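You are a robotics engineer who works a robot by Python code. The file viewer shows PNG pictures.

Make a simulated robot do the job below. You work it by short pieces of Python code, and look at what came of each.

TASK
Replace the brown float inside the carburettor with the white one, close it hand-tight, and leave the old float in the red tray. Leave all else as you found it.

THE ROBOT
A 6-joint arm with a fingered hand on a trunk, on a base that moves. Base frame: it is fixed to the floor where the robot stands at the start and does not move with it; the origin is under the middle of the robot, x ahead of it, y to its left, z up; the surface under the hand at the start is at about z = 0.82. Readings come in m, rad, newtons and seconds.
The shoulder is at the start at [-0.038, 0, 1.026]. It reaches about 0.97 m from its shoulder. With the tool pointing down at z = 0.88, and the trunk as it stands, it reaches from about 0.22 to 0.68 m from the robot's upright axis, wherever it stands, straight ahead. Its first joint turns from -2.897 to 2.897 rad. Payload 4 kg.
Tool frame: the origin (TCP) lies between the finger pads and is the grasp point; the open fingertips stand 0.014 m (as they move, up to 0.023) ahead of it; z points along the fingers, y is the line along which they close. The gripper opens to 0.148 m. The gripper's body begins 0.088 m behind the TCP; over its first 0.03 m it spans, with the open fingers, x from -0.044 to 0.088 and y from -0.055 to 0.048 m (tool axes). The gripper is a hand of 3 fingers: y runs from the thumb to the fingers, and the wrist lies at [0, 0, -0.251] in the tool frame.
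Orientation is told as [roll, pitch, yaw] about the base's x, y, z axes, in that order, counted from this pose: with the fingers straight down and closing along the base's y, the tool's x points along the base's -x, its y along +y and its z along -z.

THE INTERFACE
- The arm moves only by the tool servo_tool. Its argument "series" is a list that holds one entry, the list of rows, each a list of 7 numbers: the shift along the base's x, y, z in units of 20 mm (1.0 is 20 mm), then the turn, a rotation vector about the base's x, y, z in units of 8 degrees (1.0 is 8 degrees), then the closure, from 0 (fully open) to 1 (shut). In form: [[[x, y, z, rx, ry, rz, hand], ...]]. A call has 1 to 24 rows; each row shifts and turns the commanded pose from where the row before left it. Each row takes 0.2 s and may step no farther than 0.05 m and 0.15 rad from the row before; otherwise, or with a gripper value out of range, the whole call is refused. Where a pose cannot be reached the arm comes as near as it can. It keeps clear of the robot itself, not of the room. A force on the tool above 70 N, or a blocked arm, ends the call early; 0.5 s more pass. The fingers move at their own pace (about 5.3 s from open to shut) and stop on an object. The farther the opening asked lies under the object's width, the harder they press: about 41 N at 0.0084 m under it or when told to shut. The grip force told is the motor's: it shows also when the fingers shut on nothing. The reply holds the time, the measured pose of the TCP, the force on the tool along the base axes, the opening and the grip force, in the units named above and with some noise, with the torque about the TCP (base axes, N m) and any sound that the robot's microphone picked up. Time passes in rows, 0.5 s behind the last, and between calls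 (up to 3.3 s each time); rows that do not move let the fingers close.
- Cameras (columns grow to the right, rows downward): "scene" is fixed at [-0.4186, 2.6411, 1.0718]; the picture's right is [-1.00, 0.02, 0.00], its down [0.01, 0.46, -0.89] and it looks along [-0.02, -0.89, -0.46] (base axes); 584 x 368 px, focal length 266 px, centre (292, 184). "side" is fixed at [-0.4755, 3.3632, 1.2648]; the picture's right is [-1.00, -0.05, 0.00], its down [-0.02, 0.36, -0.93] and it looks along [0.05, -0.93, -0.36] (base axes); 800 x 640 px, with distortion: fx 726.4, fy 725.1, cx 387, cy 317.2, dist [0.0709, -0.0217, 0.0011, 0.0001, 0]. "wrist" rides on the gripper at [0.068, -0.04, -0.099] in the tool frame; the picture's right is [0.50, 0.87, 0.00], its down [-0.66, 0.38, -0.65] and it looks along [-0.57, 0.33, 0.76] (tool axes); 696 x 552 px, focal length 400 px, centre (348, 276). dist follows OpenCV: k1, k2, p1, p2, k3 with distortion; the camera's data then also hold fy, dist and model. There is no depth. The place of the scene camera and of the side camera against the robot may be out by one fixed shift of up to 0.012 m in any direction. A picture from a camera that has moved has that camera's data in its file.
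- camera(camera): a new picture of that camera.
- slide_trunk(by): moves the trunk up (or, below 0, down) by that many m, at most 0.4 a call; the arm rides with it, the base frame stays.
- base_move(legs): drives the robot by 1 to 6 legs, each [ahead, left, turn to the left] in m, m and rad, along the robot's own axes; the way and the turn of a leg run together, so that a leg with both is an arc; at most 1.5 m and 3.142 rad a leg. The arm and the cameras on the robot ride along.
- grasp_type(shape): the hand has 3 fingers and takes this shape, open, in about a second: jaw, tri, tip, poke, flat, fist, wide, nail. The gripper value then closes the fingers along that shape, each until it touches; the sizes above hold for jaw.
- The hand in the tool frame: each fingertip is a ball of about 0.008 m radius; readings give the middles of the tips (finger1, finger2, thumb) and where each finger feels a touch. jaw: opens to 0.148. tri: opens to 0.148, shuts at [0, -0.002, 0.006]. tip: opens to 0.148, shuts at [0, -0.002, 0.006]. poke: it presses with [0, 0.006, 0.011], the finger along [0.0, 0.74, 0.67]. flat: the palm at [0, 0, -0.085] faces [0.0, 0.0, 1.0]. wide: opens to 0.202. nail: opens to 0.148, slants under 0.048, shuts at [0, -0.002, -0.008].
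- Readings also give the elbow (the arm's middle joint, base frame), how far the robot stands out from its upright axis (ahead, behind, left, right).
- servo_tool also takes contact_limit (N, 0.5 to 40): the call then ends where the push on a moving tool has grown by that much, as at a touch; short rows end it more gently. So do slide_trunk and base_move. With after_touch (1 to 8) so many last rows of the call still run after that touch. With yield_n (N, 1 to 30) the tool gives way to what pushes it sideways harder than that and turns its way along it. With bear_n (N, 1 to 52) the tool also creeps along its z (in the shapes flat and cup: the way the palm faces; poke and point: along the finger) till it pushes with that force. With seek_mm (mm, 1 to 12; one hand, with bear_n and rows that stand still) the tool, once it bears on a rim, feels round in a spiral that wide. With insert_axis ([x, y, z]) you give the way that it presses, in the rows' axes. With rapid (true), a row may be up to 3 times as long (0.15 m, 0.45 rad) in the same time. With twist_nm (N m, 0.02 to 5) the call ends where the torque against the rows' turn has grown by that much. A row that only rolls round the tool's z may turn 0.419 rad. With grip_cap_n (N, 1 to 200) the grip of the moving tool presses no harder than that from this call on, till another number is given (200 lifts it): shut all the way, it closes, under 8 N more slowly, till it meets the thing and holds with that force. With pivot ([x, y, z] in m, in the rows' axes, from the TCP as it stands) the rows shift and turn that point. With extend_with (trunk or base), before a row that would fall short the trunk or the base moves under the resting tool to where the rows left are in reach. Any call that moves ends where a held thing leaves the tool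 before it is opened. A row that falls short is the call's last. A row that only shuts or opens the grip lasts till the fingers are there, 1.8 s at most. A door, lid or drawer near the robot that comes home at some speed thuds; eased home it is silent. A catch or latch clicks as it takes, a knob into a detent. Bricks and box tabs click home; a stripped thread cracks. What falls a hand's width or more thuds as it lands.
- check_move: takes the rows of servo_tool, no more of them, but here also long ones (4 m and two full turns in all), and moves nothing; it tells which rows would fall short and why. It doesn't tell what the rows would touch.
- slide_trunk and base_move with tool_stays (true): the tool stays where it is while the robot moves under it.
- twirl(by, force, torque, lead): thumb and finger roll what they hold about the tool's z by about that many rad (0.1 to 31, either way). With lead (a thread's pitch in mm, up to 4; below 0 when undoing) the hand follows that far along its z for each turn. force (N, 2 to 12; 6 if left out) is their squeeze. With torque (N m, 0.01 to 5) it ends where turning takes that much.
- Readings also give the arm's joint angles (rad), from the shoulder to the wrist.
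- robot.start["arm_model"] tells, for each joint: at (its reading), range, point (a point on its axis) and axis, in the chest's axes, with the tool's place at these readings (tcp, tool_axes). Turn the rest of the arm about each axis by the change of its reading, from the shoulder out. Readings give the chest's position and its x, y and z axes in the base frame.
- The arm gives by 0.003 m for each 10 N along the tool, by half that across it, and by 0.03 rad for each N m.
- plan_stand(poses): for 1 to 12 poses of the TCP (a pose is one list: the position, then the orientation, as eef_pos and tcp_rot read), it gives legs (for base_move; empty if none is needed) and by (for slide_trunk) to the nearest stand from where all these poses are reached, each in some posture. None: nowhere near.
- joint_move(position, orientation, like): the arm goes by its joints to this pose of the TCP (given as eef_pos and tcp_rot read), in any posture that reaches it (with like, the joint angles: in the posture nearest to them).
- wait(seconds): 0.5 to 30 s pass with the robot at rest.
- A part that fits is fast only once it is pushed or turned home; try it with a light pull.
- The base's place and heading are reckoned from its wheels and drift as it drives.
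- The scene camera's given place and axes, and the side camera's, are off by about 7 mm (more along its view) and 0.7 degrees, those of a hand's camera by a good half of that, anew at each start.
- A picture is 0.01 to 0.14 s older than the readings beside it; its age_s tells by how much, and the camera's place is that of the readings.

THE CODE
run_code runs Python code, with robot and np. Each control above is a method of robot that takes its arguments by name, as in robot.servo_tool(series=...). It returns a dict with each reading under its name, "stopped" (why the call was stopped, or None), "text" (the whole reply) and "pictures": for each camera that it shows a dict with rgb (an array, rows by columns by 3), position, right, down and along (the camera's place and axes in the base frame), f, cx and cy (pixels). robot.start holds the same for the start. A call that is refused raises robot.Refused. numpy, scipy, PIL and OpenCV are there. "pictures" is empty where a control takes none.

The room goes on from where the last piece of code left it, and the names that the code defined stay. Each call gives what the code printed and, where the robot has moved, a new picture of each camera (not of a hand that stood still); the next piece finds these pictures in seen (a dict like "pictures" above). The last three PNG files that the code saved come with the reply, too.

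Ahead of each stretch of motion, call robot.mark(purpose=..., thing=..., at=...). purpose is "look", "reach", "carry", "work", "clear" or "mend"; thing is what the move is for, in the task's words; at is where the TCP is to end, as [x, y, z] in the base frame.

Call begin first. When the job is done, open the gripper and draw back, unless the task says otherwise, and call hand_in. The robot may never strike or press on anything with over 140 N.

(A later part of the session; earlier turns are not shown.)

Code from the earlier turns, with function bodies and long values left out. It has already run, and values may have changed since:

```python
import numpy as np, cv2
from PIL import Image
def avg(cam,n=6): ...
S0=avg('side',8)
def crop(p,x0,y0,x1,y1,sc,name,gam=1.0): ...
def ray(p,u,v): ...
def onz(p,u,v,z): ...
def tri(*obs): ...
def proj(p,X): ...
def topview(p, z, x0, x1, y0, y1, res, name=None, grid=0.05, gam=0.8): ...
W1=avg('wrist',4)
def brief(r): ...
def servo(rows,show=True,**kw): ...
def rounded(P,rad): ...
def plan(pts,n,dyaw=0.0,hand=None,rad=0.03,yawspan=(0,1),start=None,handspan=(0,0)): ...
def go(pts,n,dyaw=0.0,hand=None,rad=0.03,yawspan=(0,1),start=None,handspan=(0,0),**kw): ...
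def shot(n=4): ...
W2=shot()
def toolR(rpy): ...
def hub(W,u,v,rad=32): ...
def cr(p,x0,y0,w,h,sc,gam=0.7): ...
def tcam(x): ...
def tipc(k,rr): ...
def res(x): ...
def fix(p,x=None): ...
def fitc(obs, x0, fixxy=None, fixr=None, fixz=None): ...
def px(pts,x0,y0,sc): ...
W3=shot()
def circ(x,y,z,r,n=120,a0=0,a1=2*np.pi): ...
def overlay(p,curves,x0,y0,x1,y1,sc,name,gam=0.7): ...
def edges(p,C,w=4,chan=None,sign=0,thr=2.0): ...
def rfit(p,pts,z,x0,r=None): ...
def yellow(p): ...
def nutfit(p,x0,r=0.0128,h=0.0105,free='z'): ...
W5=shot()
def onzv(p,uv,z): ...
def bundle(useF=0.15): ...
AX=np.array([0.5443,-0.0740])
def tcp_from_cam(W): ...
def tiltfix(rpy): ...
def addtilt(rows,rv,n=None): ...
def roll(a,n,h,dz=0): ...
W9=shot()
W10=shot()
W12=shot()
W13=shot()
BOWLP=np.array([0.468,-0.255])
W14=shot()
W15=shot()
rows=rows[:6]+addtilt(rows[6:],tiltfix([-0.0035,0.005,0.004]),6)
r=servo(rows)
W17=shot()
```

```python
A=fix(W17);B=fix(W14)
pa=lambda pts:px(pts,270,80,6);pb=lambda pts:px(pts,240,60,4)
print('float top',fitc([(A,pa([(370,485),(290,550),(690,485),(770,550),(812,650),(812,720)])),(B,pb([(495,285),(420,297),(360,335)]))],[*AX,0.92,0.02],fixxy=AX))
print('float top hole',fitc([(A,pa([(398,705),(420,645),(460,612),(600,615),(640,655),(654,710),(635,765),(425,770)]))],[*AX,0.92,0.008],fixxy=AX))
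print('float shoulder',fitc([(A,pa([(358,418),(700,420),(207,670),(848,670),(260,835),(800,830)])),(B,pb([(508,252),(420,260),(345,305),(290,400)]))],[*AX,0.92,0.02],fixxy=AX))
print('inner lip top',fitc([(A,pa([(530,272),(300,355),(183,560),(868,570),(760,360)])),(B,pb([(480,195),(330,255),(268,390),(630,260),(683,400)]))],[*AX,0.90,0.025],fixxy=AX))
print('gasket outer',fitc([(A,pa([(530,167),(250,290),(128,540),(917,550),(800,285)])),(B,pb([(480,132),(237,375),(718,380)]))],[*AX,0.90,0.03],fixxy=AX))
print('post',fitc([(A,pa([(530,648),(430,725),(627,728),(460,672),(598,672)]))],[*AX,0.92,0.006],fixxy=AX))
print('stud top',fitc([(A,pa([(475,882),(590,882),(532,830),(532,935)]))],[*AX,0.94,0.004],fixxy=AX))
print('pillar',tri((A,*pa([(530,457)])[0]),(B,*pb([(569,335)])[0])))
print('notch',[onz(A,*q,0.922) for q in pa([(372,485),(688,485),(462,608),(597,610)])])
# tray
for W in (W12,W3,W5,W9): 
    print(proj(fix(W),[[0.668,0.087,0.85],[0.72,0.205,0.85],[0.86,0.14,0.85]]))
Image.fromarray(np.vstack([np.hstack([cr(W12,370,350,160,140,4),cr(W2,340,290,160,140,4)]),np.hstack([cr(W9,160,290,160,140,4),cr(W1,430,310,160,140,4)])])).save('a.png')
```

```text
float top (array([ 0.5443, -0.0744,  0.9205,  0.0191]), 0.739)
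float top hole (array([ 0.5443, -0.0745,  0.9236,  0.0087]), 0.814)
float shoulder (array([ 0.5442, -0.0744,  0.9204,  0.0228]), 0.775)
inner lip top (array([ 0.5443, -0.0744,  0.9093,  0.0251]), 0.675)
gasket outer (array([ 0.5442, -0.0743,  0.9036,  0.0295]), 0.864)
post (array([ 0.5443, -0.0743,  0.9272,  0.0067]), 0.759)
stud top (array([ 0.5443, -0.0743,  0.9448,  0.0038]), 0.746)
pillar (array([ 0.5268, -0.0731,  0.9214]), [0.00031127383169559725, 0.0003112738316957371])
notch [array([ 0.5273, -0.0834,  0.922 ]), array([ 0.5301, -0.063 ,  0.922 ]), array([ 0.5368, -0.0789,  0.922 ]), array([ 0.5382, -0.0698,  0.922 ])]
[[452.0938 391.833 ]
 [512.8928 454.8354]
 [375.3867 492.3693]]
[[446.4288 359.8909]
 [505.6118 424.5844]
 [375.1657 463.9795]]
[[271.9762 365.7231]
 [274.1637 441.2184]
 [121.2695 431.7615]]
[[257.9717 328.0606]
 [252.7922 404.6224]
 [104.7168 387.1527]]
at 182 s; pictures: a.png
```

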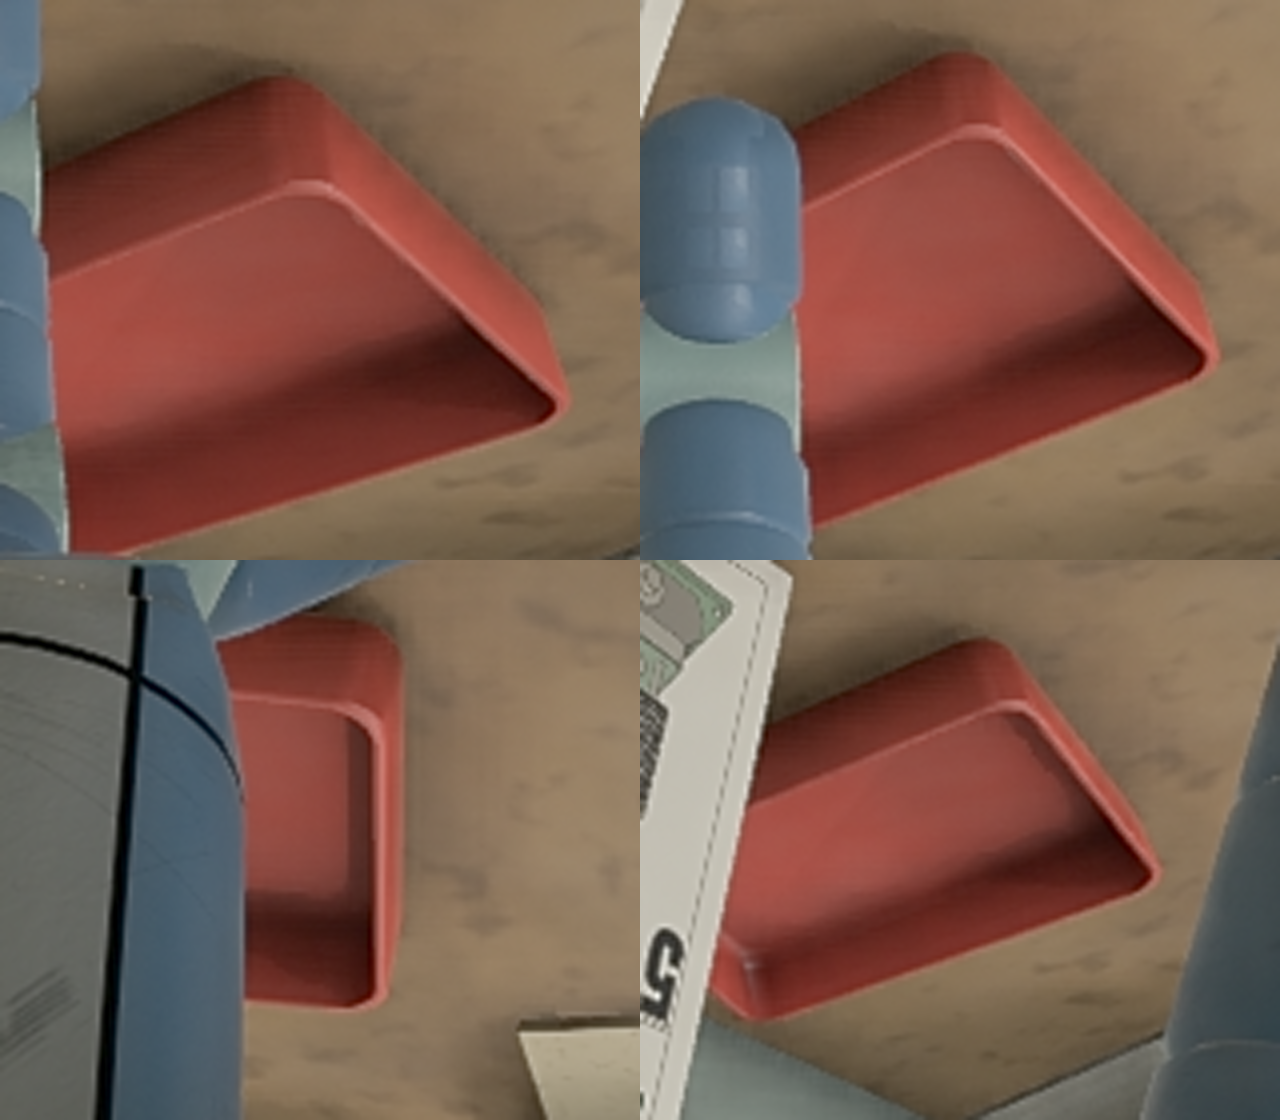

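```python
print('tray near',tri((fix(W12),370+315/4,350+186/4),(fix(W2),340+(985-640)/4,290+130/4),(fix(W1),430+(1015-640)/4,310+(705-560)/4)))
for z in (0.845,):
    print(onz(fix(W1),430+(1015-640)/4,310+(705-560)/4,z),onz(fix(W1),430+(1158-640)/4,310+(878-560)/4,z),onz(fix(W1),430+(757-640)/4,310+(1020-560)/4,z),onz(fix(W2),340+(1212-640)/4,290+365/4,z),onz(fix(W17),502,391,z))
robot.mark(purpose="reach",thing="brown float",at=[AX[0],-0.075,0.922])
r=go([[0.5445,-0.0752,0.922]],7,start=[0.545,-0.0747,0.965],contact_limit=6,show=False);print(r['eef_pos'],r['stopped'])
W18=shot(3)
if not r['stopped']:
    r=servo([[0,0,0,0,0,0,1]]*3,grip_cap_n=10)
    W19=shot(3)
    robot.mark(purpose="carry",thing="brown float (to the red tray)",at=[0.745,0.13,0.845])
    if r['finger_force']>4 and r['grip_width']<0.047:
        r=servo([[0,0,0.1,0,0,0,1]]*2+[[0,0,0.25,0,0,0,1]]*11,contact_limit=5)
W20=shot();print(tcp_from_cam(W20))
Image.fromarray(np.hstack([cr(W,270,70,190,280,3,0.6) for W in (W18,W19,W20)])).save('a.png')
```

```text
tray near (array([0.6779, 0.092 , 0.8467]), [0.0005042656065561577, 0.0003030470324078166, 0.0002995809542349704])
[0.6793 0.0938 0.845 ] [0.7217 0.2066 0.845 ] [0.8653 0.1499 0.845 ] [0.7238 0.2061 0.845 ] [0.8242 0.0355 0.845 ]
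[0.5441, -0.0745, 0.9229] None
t: 185.7
eef_pos: [0.5439, -0.0745, 0.923]
tcp_rot: [0.001, 0.0, -0.664]
wrist_force: [-0.4, 0.3, 0.7]
mean force: [0.24, -0.08, 0.11]
wrist_torque: [-0.02, -0.03, -0.01]
grip_width: 0.0425
finger_force: 10.3
shape: tip
fingertips: [[0.0228, 0.0129, 0.0054], [-0.0253, 0.0145, 0.005], [-0.0011, -0.0284, 0.0057]]
touch: [[0.0178, 0.0105, 0.0049], [-0.0214, 0.0121, 0.0053], [-0.001, -0.0218, 0.0053]]
joint angles: [0.194, 0.099, 0.0, 2.014, 0.049, 0.841, -1.129]
joints allow a turn about the tool's z of: [4.014, -1.745]
t: 188.7
eef_pos: [0.5436, -0.075, 0.9825]
tcp_rot: [0.002, -0.001, -0.664]
wrist_force: [0.1, 0.6, -0.3]
wrist_torque: [0.01, -0.04, 0.01]
grip_width: 0.0425
finger_force: 10.3
shape: tip
fingertips: [[0.0228, 0.0144, 0.0057], [-0.0253, 0.0145, 0.005], [-0.0005, -0.0269, 0.0054]]
touch: [[0.0183, 0.0121, 0.0056], [-0.0215, 0.0121, 0.005], [-0.0006, -0.0222, 0.0047]]
joint angles: [0.201, 0.017, 0.0, 1.934, 0.044, 1.004, -1.126]
joints allow a turn about the tool's z of: [4.014, -1.745]
(array([ 0.5434, -0.0752,  0.9833]), array([ 0.002 , -0.0021, -0.6635]))
at 189 s; pictures: scene, wrist, side, a.png
```

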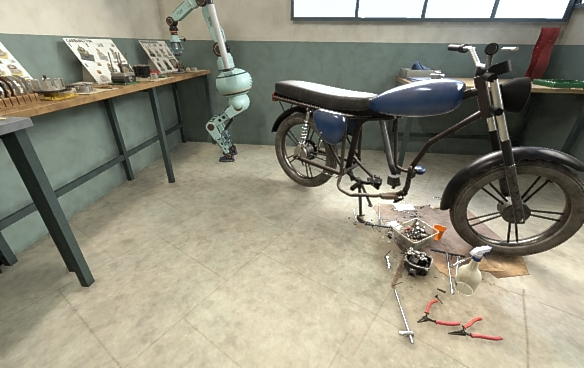

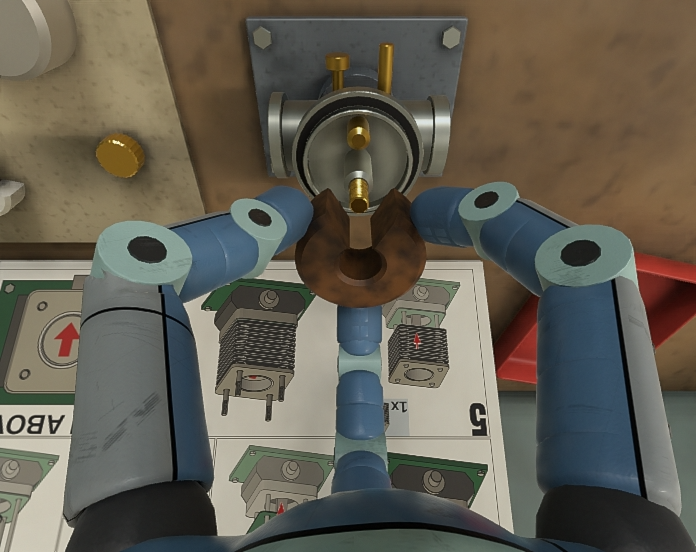

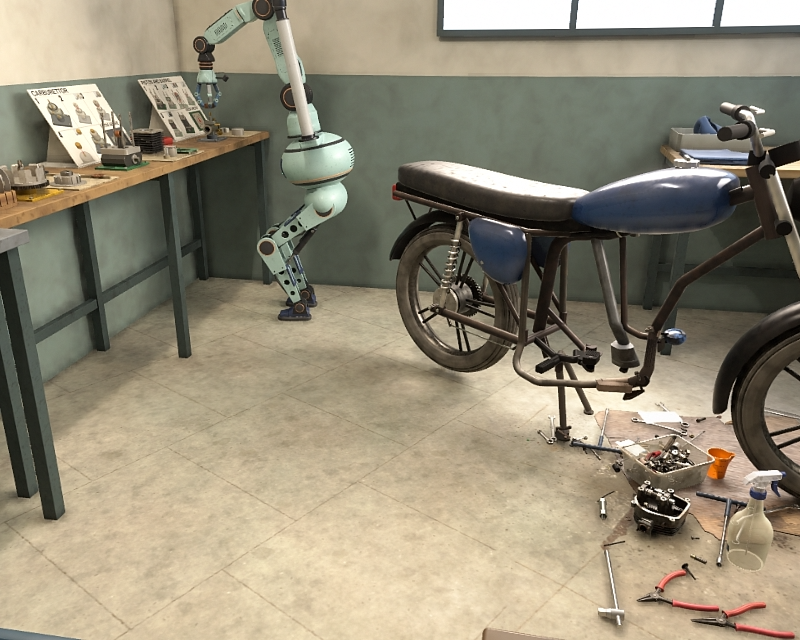

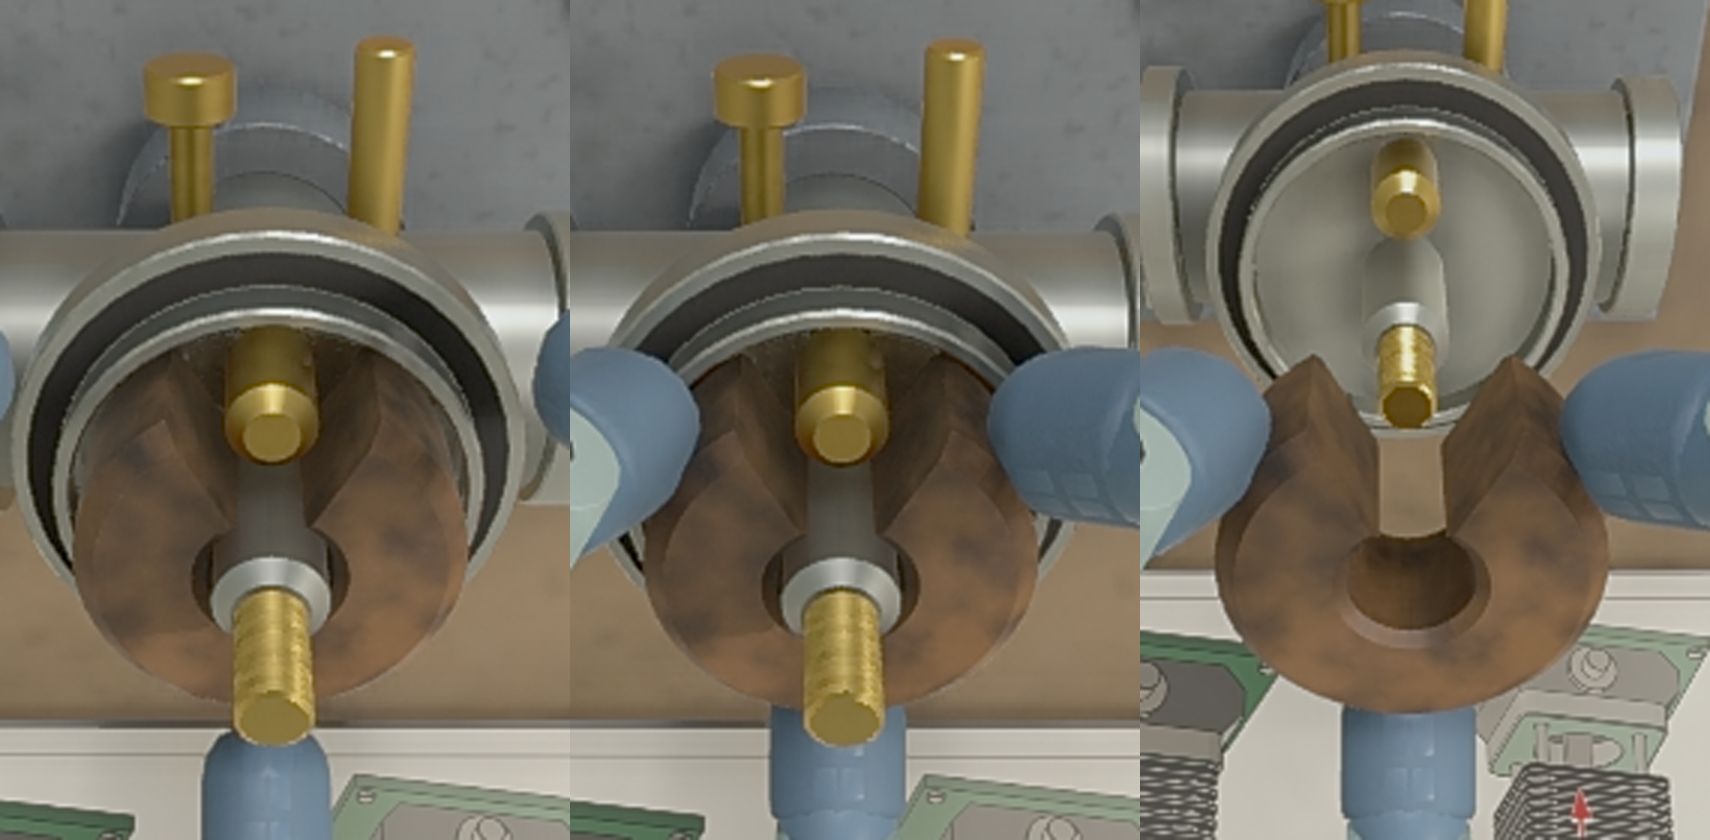

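```python
o_,d_=ray(S0,138,79.5);print('board top corner',o_+d_*(-0.01-o_[1])/d_[1])
TR=np.array([0.757,0.128])
robot.mark(purpose="carry",thing="brown float (to the red tray)",at=[TR[0],TR[1],0.845])
rows=plan([[0.64,0.09,0.975],[TR[0],TR[1],0.925],[TR[0],TR[1],0.856]],18,rad=0.06,start=[0.5436,-0.075,0.9828])
ck=robot.check_move(series=[[[float(v) for v in q] for q in rows]+[[0,0,-0.8,0,0,0,1]]])['text'];print(ck)
if 'every row is in reach' in ck:
    r=servo(rows,show=False);print(r['eef_pos'],r['stopped'],r['wrist_force'])
    if not r['stopped']:
        r=servo([[0,0,-0.075,0,0,0,1]]*11,contact_limit=2.5)
    W21=shot(2)
```

```text
board top corner [ 0.8108 -0.01    1.0891]
every row is in reach
fingertips at the last pose, as now bent (base frame): [[0.748, 0.153, 0.833], [0.786, 0.125, 0.833], [0.74, 0.107, 0.833]]
[0.7569, 0.1285, 0.8531] None [0.5, -0.4, -0.2]
t: 195.5
eef_pos: [0.7562, 0.1296, 0.8423]
tcp_rot: [0.002, -0.001, -0.664]
wrist_force: [-0.5, 0.4, 0.9]
wrist_torque: [-0.03, -0.05, 0.02]
grip_width: 0.0427
finger_force: 10.1
shape: tip
fingertips: [[0.0228, 0.0144, 0.0057], [-0.0253, 0.0145, 0.005], [-0.0005, -0.0269, 0.0054]]
touch: [[0.0181, 0.0123, 0.0053], [-0.0209, 0.0123, 0.0056], [-0.0014, -0.0216, 0.0048]]
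joint angles: [-0.206, 0.738, 0.0, 1.14, -0.044, 1.079, -0.682]
joints allow a turn about the tool's z of: [3.665, -2.269]
stopped in row 11: the force on the tool changed by as much as was asked; the commanded pose now lies on the row's line, as far along as the tool got
at 195 s; pictures: scene, wrist, side
```

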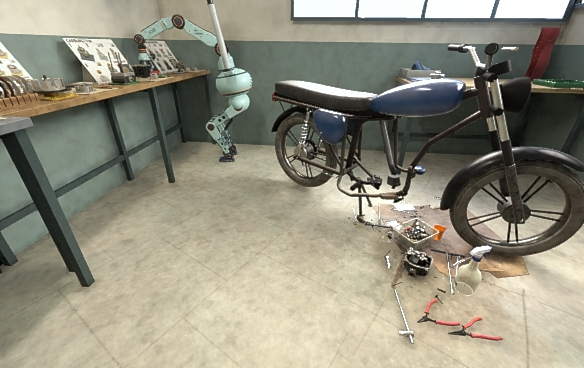

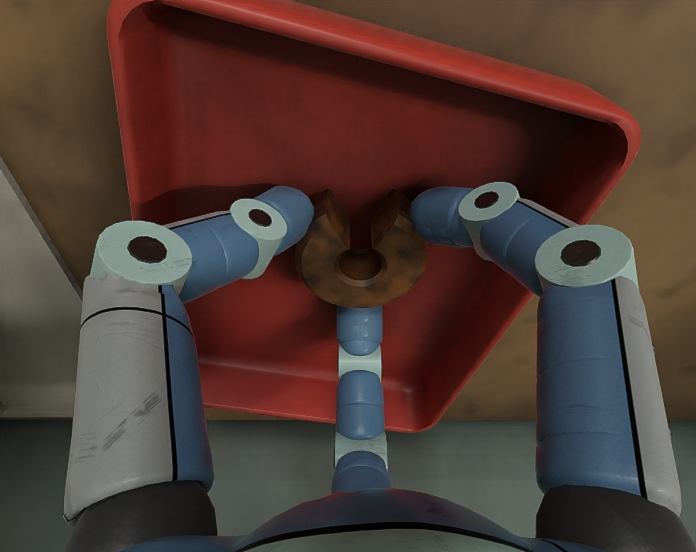

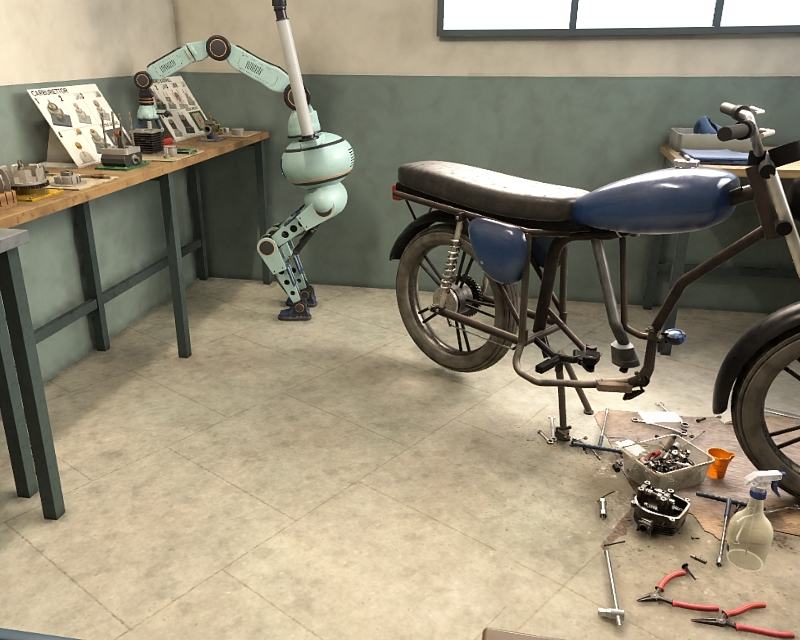

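```python
B=fix(W1)
c1=tri((B,165+870/11,412/11),(fix(W10),108,80));c2=tri((B,165+800/11,750/11),(fix(W10),107,150));print(c1,c2)
cf=fitc([(B,px([(142,430),(180,285),(300,180),(430,155),(560,200),(690,320),(765,470),(180,620),(280,760),(420,848),(560,875),(690,840)],165,0,11))],[0.55,-0.33,0.845,0.02],fixz=0.8435);print(cf)
ch=c2[0]-c1[0];ndir=np.arctan2(ch[1],ch[0])+np.pi/2;print('notch dir',np.degrees(ndir))
FP=cf[0][:2];yawF=ndir-np.radians(210)
robot.mark(purpose="clear",thing="brown float",at=[TR[0],TR[1],0.92])
r=servo([[0,0,0,0,0,0,0.61]],show=False);print(r['grip_width'],r['wrist_force'])
W22=shot(2)
robot.mark(purpose="reach",thing="white float",at=[FP[0],FP[1],0.844])
rows=plan([[0.7565,0.129,0.925],[0.62,0.08,0.995],[FP[0],-0.2,0.99],[FP[0],FP[1],0.93],[FP[0],FP[1],0.88]],24,dyaw=yawF+0.664,hand=0.56,rad=0.05,start=[0.7565,0.129,0.8423],yawspan=(0.35,0.92),handspan=(0.5,0.6))
print(np.max(np.linalg.norm(np.array(rows)[:,:3],axis=1))*0.02,yawF)
r=servo(rows)
W23=shot();print(tcp_from_cam(W23))
crop(W23,270,80,450,260,6,'a.png',0.8)
crop(W22,100,0,650,440,1.5,'b.png',0.7)
```

```text
(array([ 0.5423, -0.3225,  0.8276]), [0.0005712271290873672, 0.0005712271290873519]) (array([ 0.5639, -0.3194,  0.8276]), [0.0005167847159160279, 0.0005167847159161399])
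(array([ 0.5569, -0.3408,  0.8435,  0.0203]), 0.257)
notch dir 98.1047479850426
0.059 [-0.8, -0.2, 0.7]
0.0389316104825288 -1.9529405650098264
t: 201.6
eef_pos: [0.5579, -0.3413, 0.8792]
tcp_rot: [0.0, 0.002, -1.946]
wrist_force: [0.2, 0.1, -0.2]
wrist_torque: [-0.01, 0.0, 0.05]
grip_width: 0.0659
finger_force: 0.0
shape: tip
fingertips: [[0.0349, 0.0198, 0.0054], [-0.0351, 0.0199, 0.0046], [0.0002, -0.0404, 0.0046]]
joint angles: [0.703, 0.487, 0.0, 1.578, 0.152, 0.939, -0.407]
joints allow a turn about the tool's z of: [3.316, -2.618]
(array([ 0.5584, -0.3423,  0.8799]), array([ 0.    ,  0.0005, -1.9487]))
at 202 s; pictures: scene, wrist, side, a.png, b.png
```

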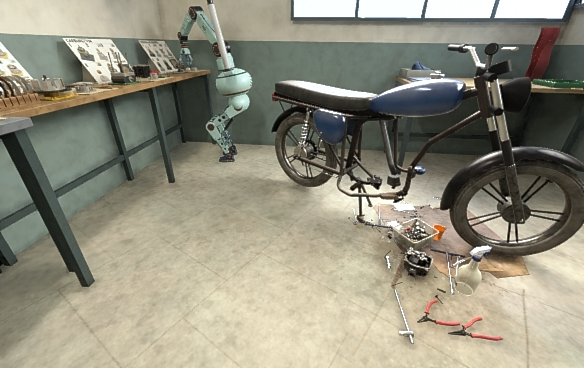

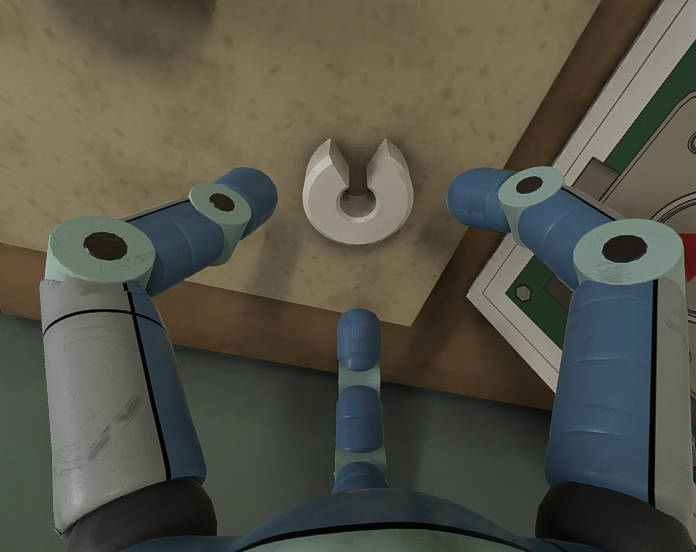

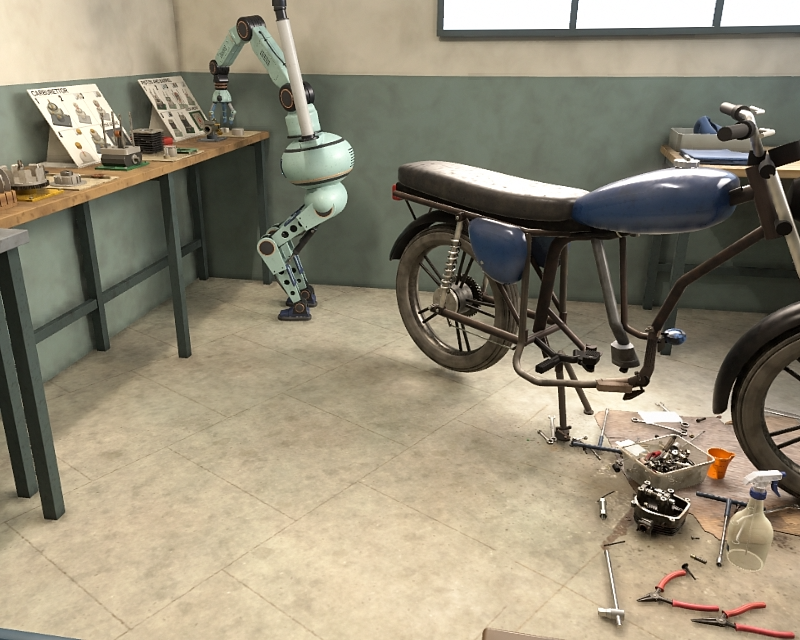

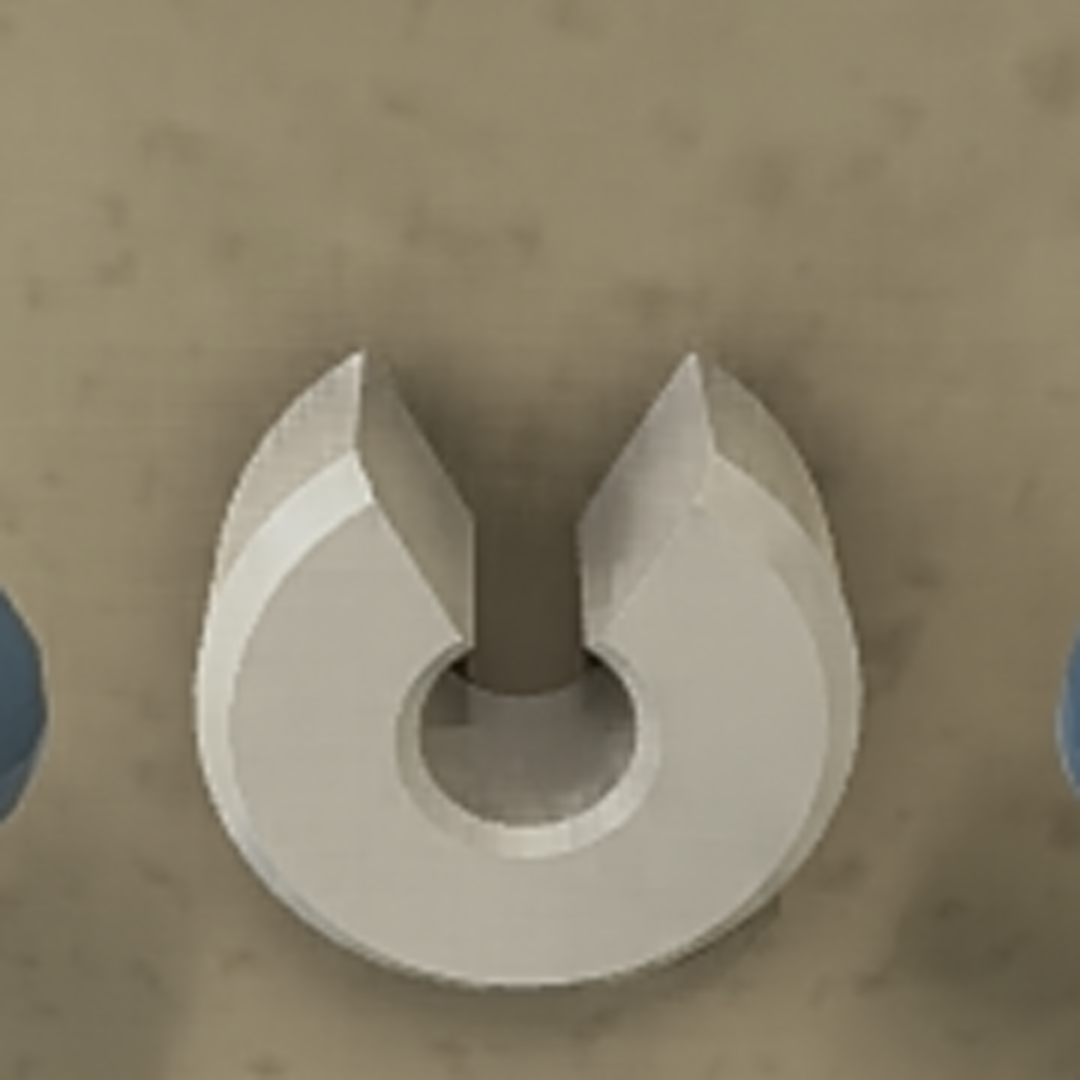

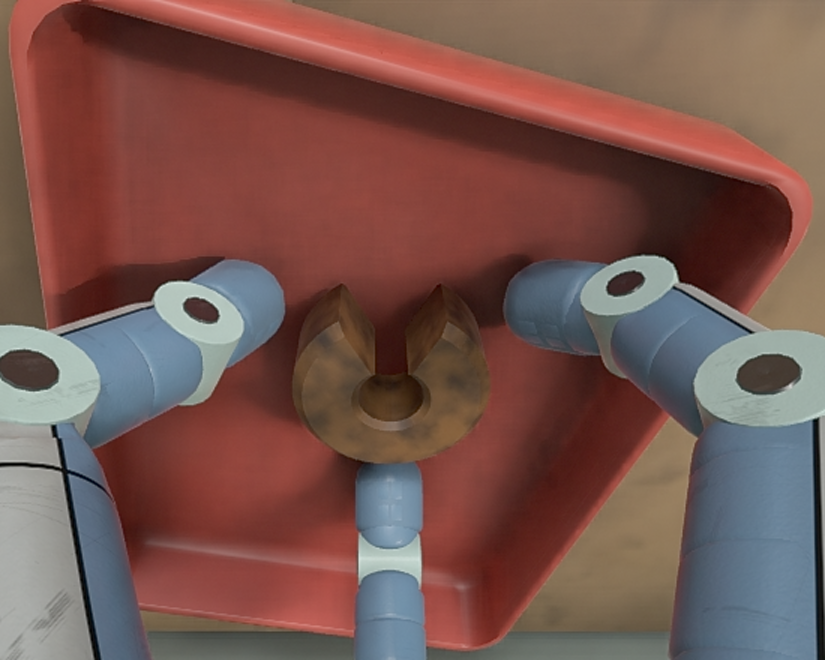

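```python
A=fix(W23)
top=pa([(372,503),(280,580),(232,690),(255,820),(370,945),(530,987),(690,945),(800,830),(827,720),(775,580)])
cf2=fitc([(A,top)],[*FP,0.842,0.02],fixz=0.8425);cf3=fitc([(A,top),(fix(W1),px([(142,430),(180,285),(300,180),(430,155),(560,200),(690,320),(765,470),(180,620),(280,760),(420,848),(560,875),(690,840)],165,0,11))],[*FP,0.842,0.02]);print(cf2,cf3)
t0=tcp_from_cam(W23)[0];print(cf2[0][:2]-t0[:2])
d=np.clip(cf2[0][:2]-t0[:2],-0.004,0.004)
r=go([[t0[0]+d[0],t0[1]+d[1],0.8425]],6,start=[t0[0],t0[1],0.8797],contact_limit=6,show=False);print(r['eef_pos'],r['stopped'])
W24=shot(3)
if not r['stopped']:
    r=servo([[0,0,0,0,0,0,1]]*3,grip_cap_n=10)
W25=shot(3);print(tcp_from_cam(W25))
Image.fromarray(np.hstack([cr(W,270,150,190,190,3,0.6) for W in (W24,W25,W20)])).save('a.png')
```

```text
(array([ 0.5583, -0.3421,  0.8425,  0.0202]), 0.173) (array([ 0.5577, -0.3413,  0.8429,  0.0202]), 0.583)
[-0.0001  0.0002]
[0.5568, -0.3402, 0.8413] None
t: 205.6
eef_pos: [0.5567, -0.3403, 0.8413]
tcp_rot: [0.0, 0.002, -1.946]
wrist_force: [-0.1, 0.5, 0.0]
mean force: [0.03, 0.18, 0.12]
wrist_torque: [0.0, 0.0, -0.01]
grip_width: 0.0415
finger_force: 9.8
shape: tip
fingertips: [[0.024, 0.0145, 0.0062], [-0.0235, 0.0129, 0.0053], [0.0003, -0.028, 0.0058]]
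touch: [[0.0201, 0.0119, 0.0053], [-0.0191, 0.011, 0.0053], [0.0013, -0.0219, 0.0058]]
joint angles: [0.695, 0.539, 0.0, 1.606, 0.162, 0.857, -0.414]
joints allow a turn about the tool's z of: [3.316, -2.618]
(array([ 0.5566, -0.3411,  0.842 ]), array([ 0.0004,  0.0014, -1.9467]))
at 206 s; pictures: scene, wrist, side, a.png
```

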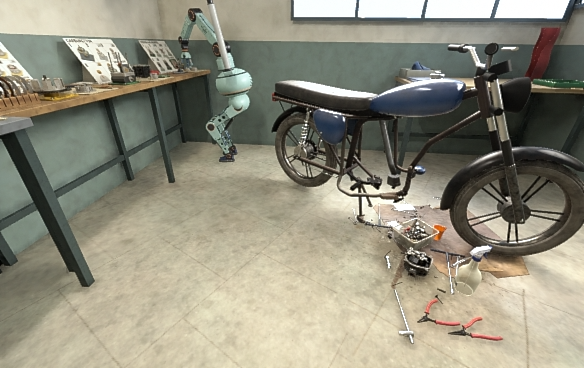

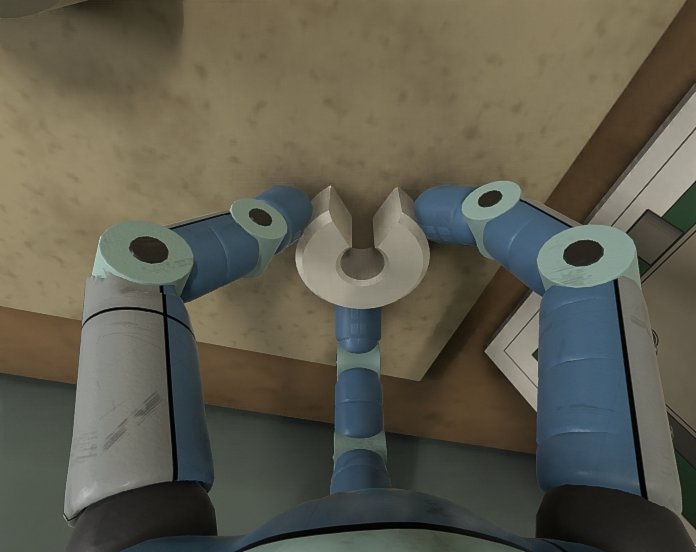

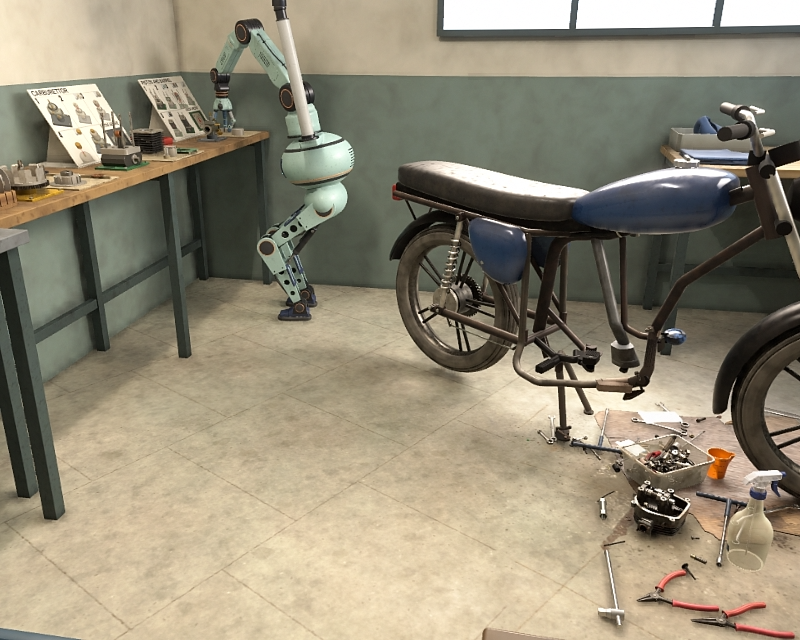

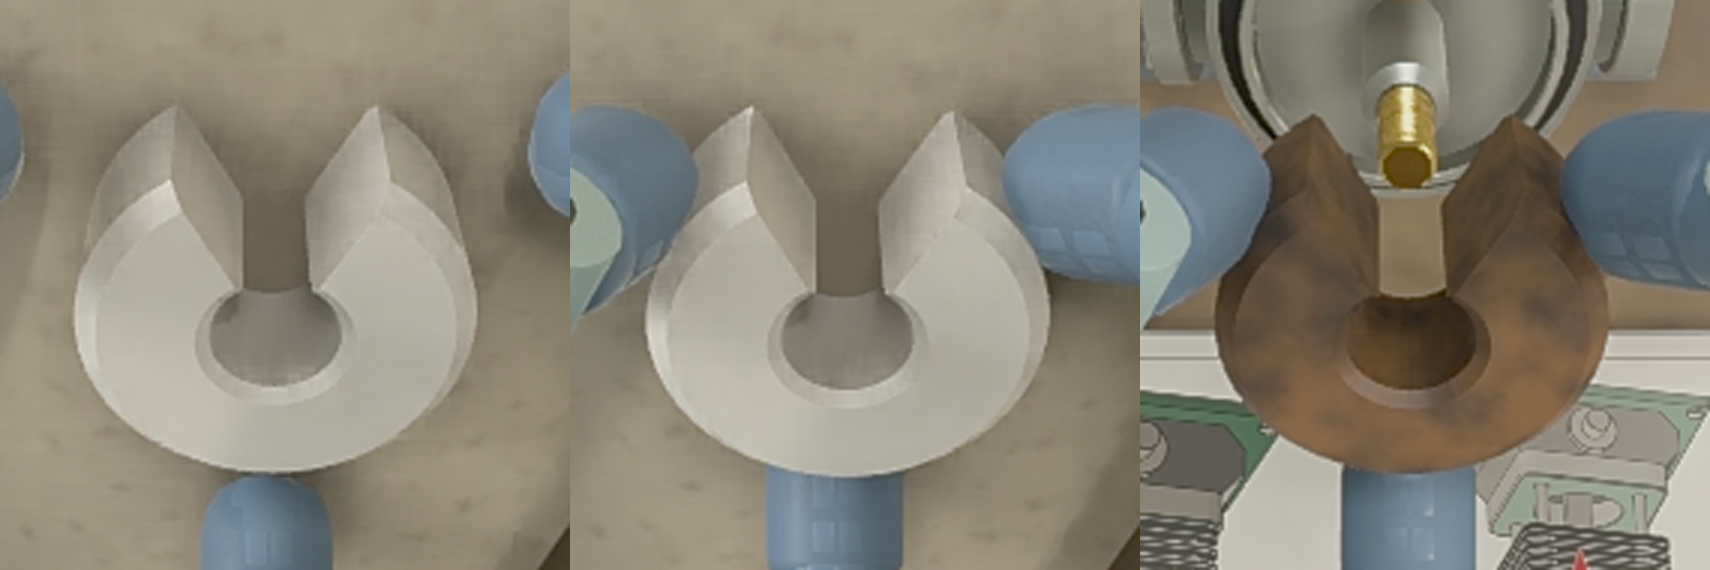

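```python
robot.mark(purpose="carry",thing="white float (onto the carburettor's post)",at=[0.5438,-0.0755,0.921])
r=go([[0.5567,-0.3405,0.90],[0.548,-0.2,0.995],[0.5436,-0.0757,0.995],[0.5436,-0.0757,0.978]],18,dyaw=1.946-0.664,rad=0.05,start=[0.557,-0.3407,0.8417],yawspan=(0.2,0.85))
W26=shot();print(tcp_from_cam(W26))
Image.fromarray(np.hstack([cr(W,280,80,160,240,4.5,0.7) for W in (W26,W20)])).save('a.png')
```

```text
t: 209.7
eef_pos: [0.544, -0.0764, 0.9776]
tcp_rot: [0.001, -0.006, -0.67]
wrist_force: [0.1, -0.3, -0.7]
wrist_torque: [0.0, -0.01, 0.03]
grip_width: 0.0415
finger_force: 10.1
shape: tip
fingertips: [[0.0251, 0.0143, 0.0047], [-0.0235, 0.0129, 0.0053], [0.0003, -0.028, 0.0058]]
touch: [[0.0203, 0.0123, 0.0048], [-0.0193, 0.0104, 0.0045], [0.0019, -0.0218, 0.006]]
joint angles: [0.204, 0.023, 0.0, 1.941, 0.045, 0.991, -1.126]
joints allow a turn about the tool's z of: [4.014, -1.745]
(array([ 0.544 , -0.0767,  0.9778]), array([ 0.0005, -0.0064, -0.6692]))
at 210 s; pictures: scene, wrist, side, a.png
```

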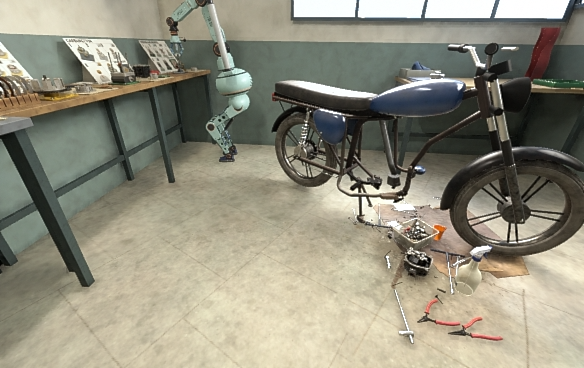

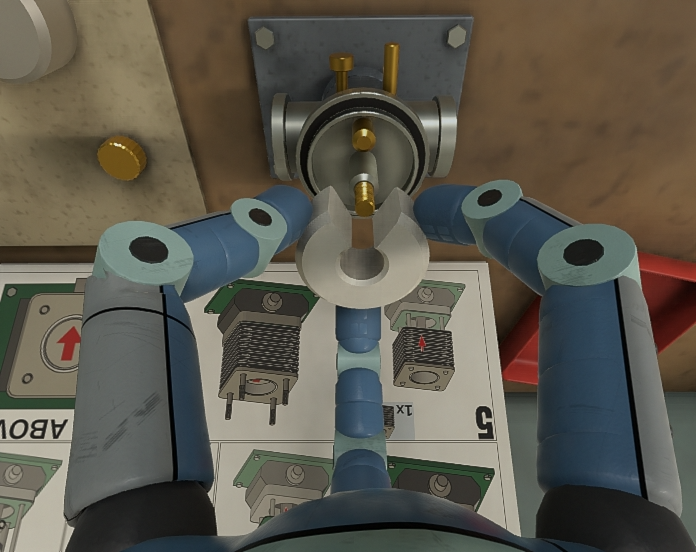

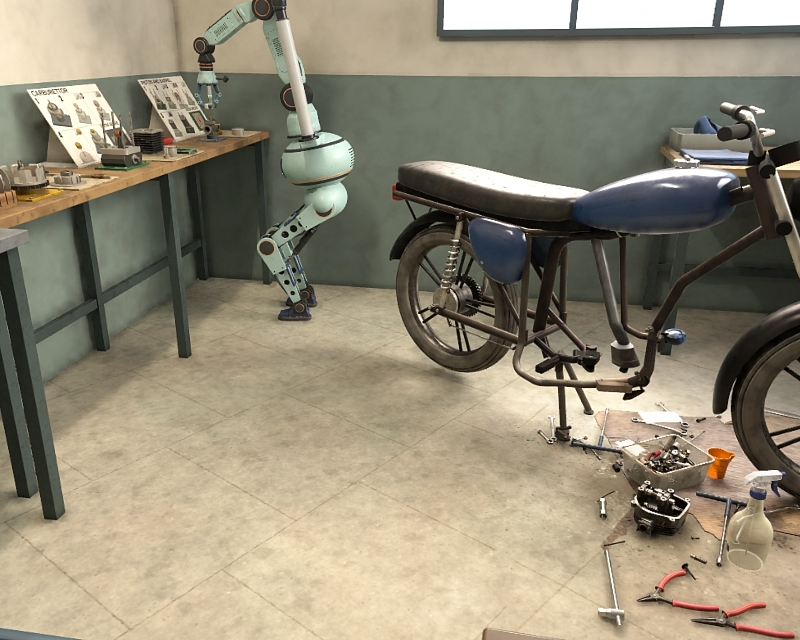

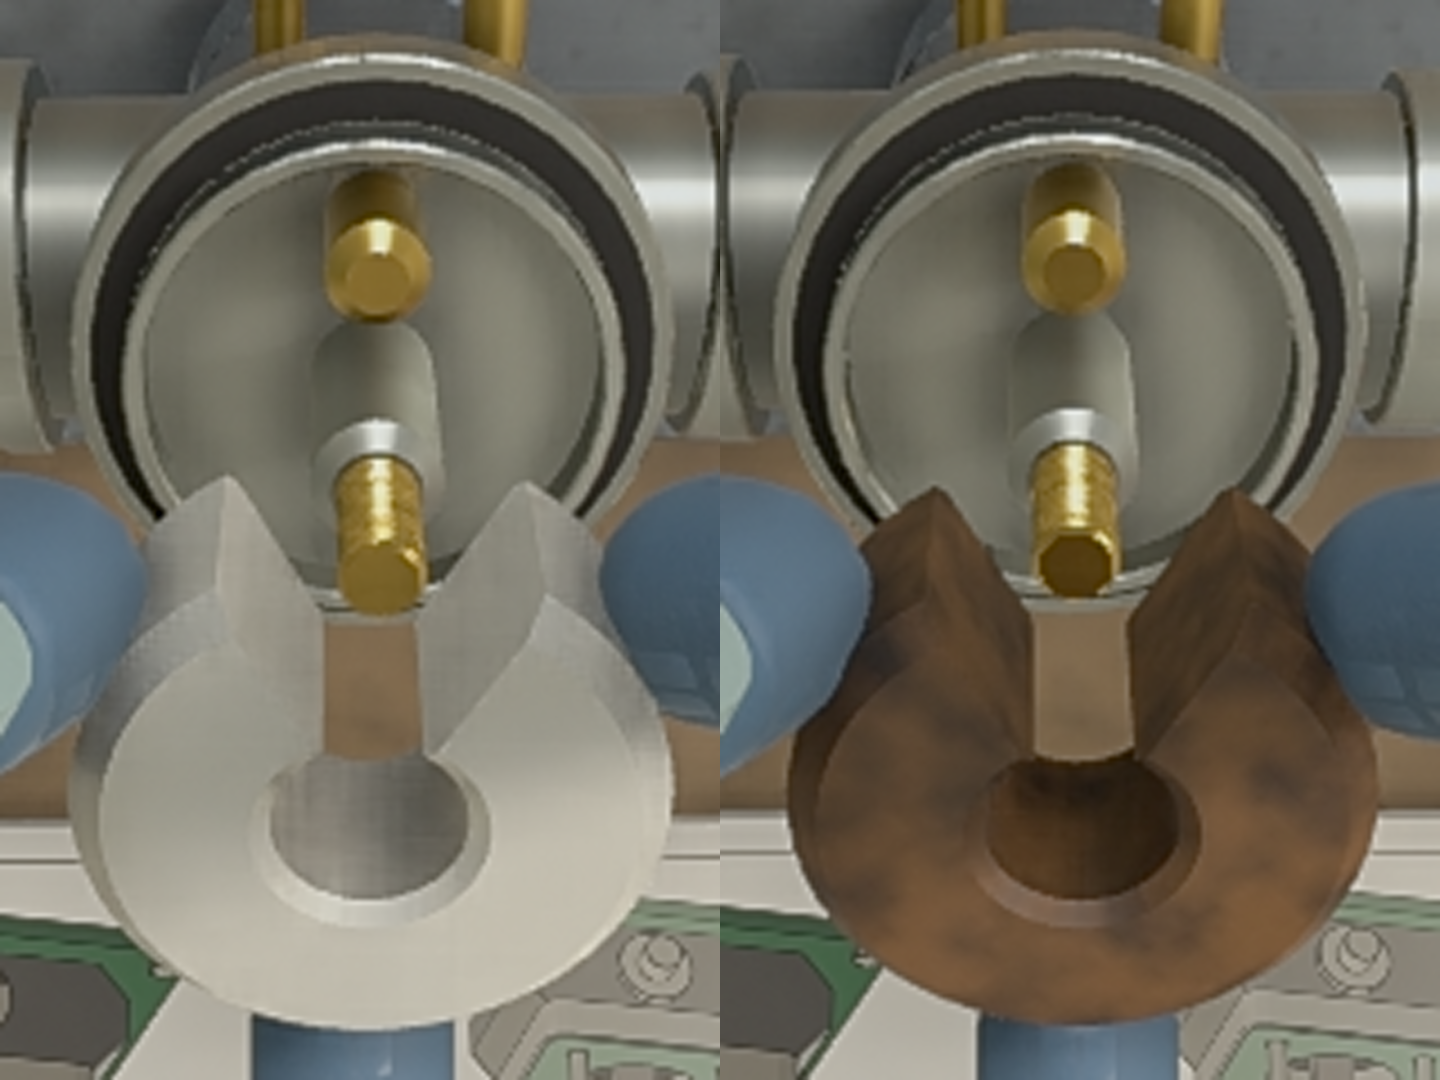

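```python
pc=lambda pts,dx=0:px([(u-dx,v) for u,v in pts],280,80,4.5)
for W,dx,stud,top in ((W26,0,(383,578),[(100,815),(140,930),(240,1003),(372,1029),(510,1003),(605,930),(643,830),(615,725),(535,650),(232,640),(140,712)]),
                      (W20,720,(1076,564),[(819,820),(860,930),(955,1000),(1083,1025),(1215,1000),(1312,925),(1348,825),(1318,725),(1232,650),(940,650),(850,725)])):
    A=fix(W);c=fitc([(A,pc(top,dx))],[*AX,0.98,0.02],fixr=0.0202)
    S=onz(A,*pc([stud],dx)[0],0.9448)
    g=S[:2];d=A['position'][:2]-g;a=np.arctan2(d[1],d[0])
    e=edges(A,circ(*g,0.9036,0.0295,60,a-1.9,a+1.9),3,sign=1);cg=rfit(A,e,0.9036,[*g,0.0295])
    print('float',c,'stud',S,'gasket',cg,'move',S[:2]-c[0][:2])
```

```text
float (array([ 0.545 , -0.0761,  0.9792,  0.0202]), 0.179) stud [ 0.5437 -0.0742  0.9448] gasket (array([ 0.5438, -0.0743,  0.0296]), 0.05, 60) move [-0.0013  0.0019]
float (array([ 0.5466, -0.0754,  0.9818,  0.0202]), 0.154) stud [ 0.5445 -0.075   0.9448] gasket (array([ 0.5442, -0.0748,  0.0299]), 0.04, 60) move [-0.0021  0.0004]
at 210 s; pictures: none, as the robot has not moved
```

```python
rows=addtilt([[-0.0006/0.02,0.00085/0.02,-0.2,0,0,0,1] for i in range(2)],np.array([0,0.005,0]))+[[0,0,-0.25,0,0,0,1]]*8+[[0,0,-0.075,0,0,0,1]]*9
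r=servo(rows,contact_limit=3.5)
W27=shot();print(tcp_from_cam(W27))
Image.fromarray(np.hstack([cr(W,270,130,180,200,4,0.7) for W in (W27,W19)])).save('a.png')
```

```text
t: 213.5
eef_pos: [0.5426, -0.0747, 0.9232]
tcp_rot: [-0.001, 0.001, -0.671]
wrist_force: [0.7, 0.5, -0.6]
wrist_torque: [0.03, -0.05, 0.02]
grip_width: 0.0414
finger_force: 10.0
shape: tip
fingertips: [[0.0239, 0.0142, 0.0061], [-0.0242, 0.0139, 0.0051], [0.0002, -0.0263, 0.0056]]
touch: [[0.0198, 0.0117, 0.0055], [-0.0196, 0.0128, 0.0055], [0.001, -0.0225, 0.0039]]
joint angles: [0.195, 0.099, 0.0, 2.011, 0.047, 0.85, -1.122]
joints allow a turn about the tool's z of: [4.014, -1.745]
stopped in row 17: the force on the tool changed by as much as was asked; the commanded pose now lies on the row's line, as far along as the tool got
(array([ 0.5434, -0.0746,  0.9243]), array([-0.0015,  0.0012, -0.6701]))
at 214 s; pictures: scene, wrist, side, a.png
```

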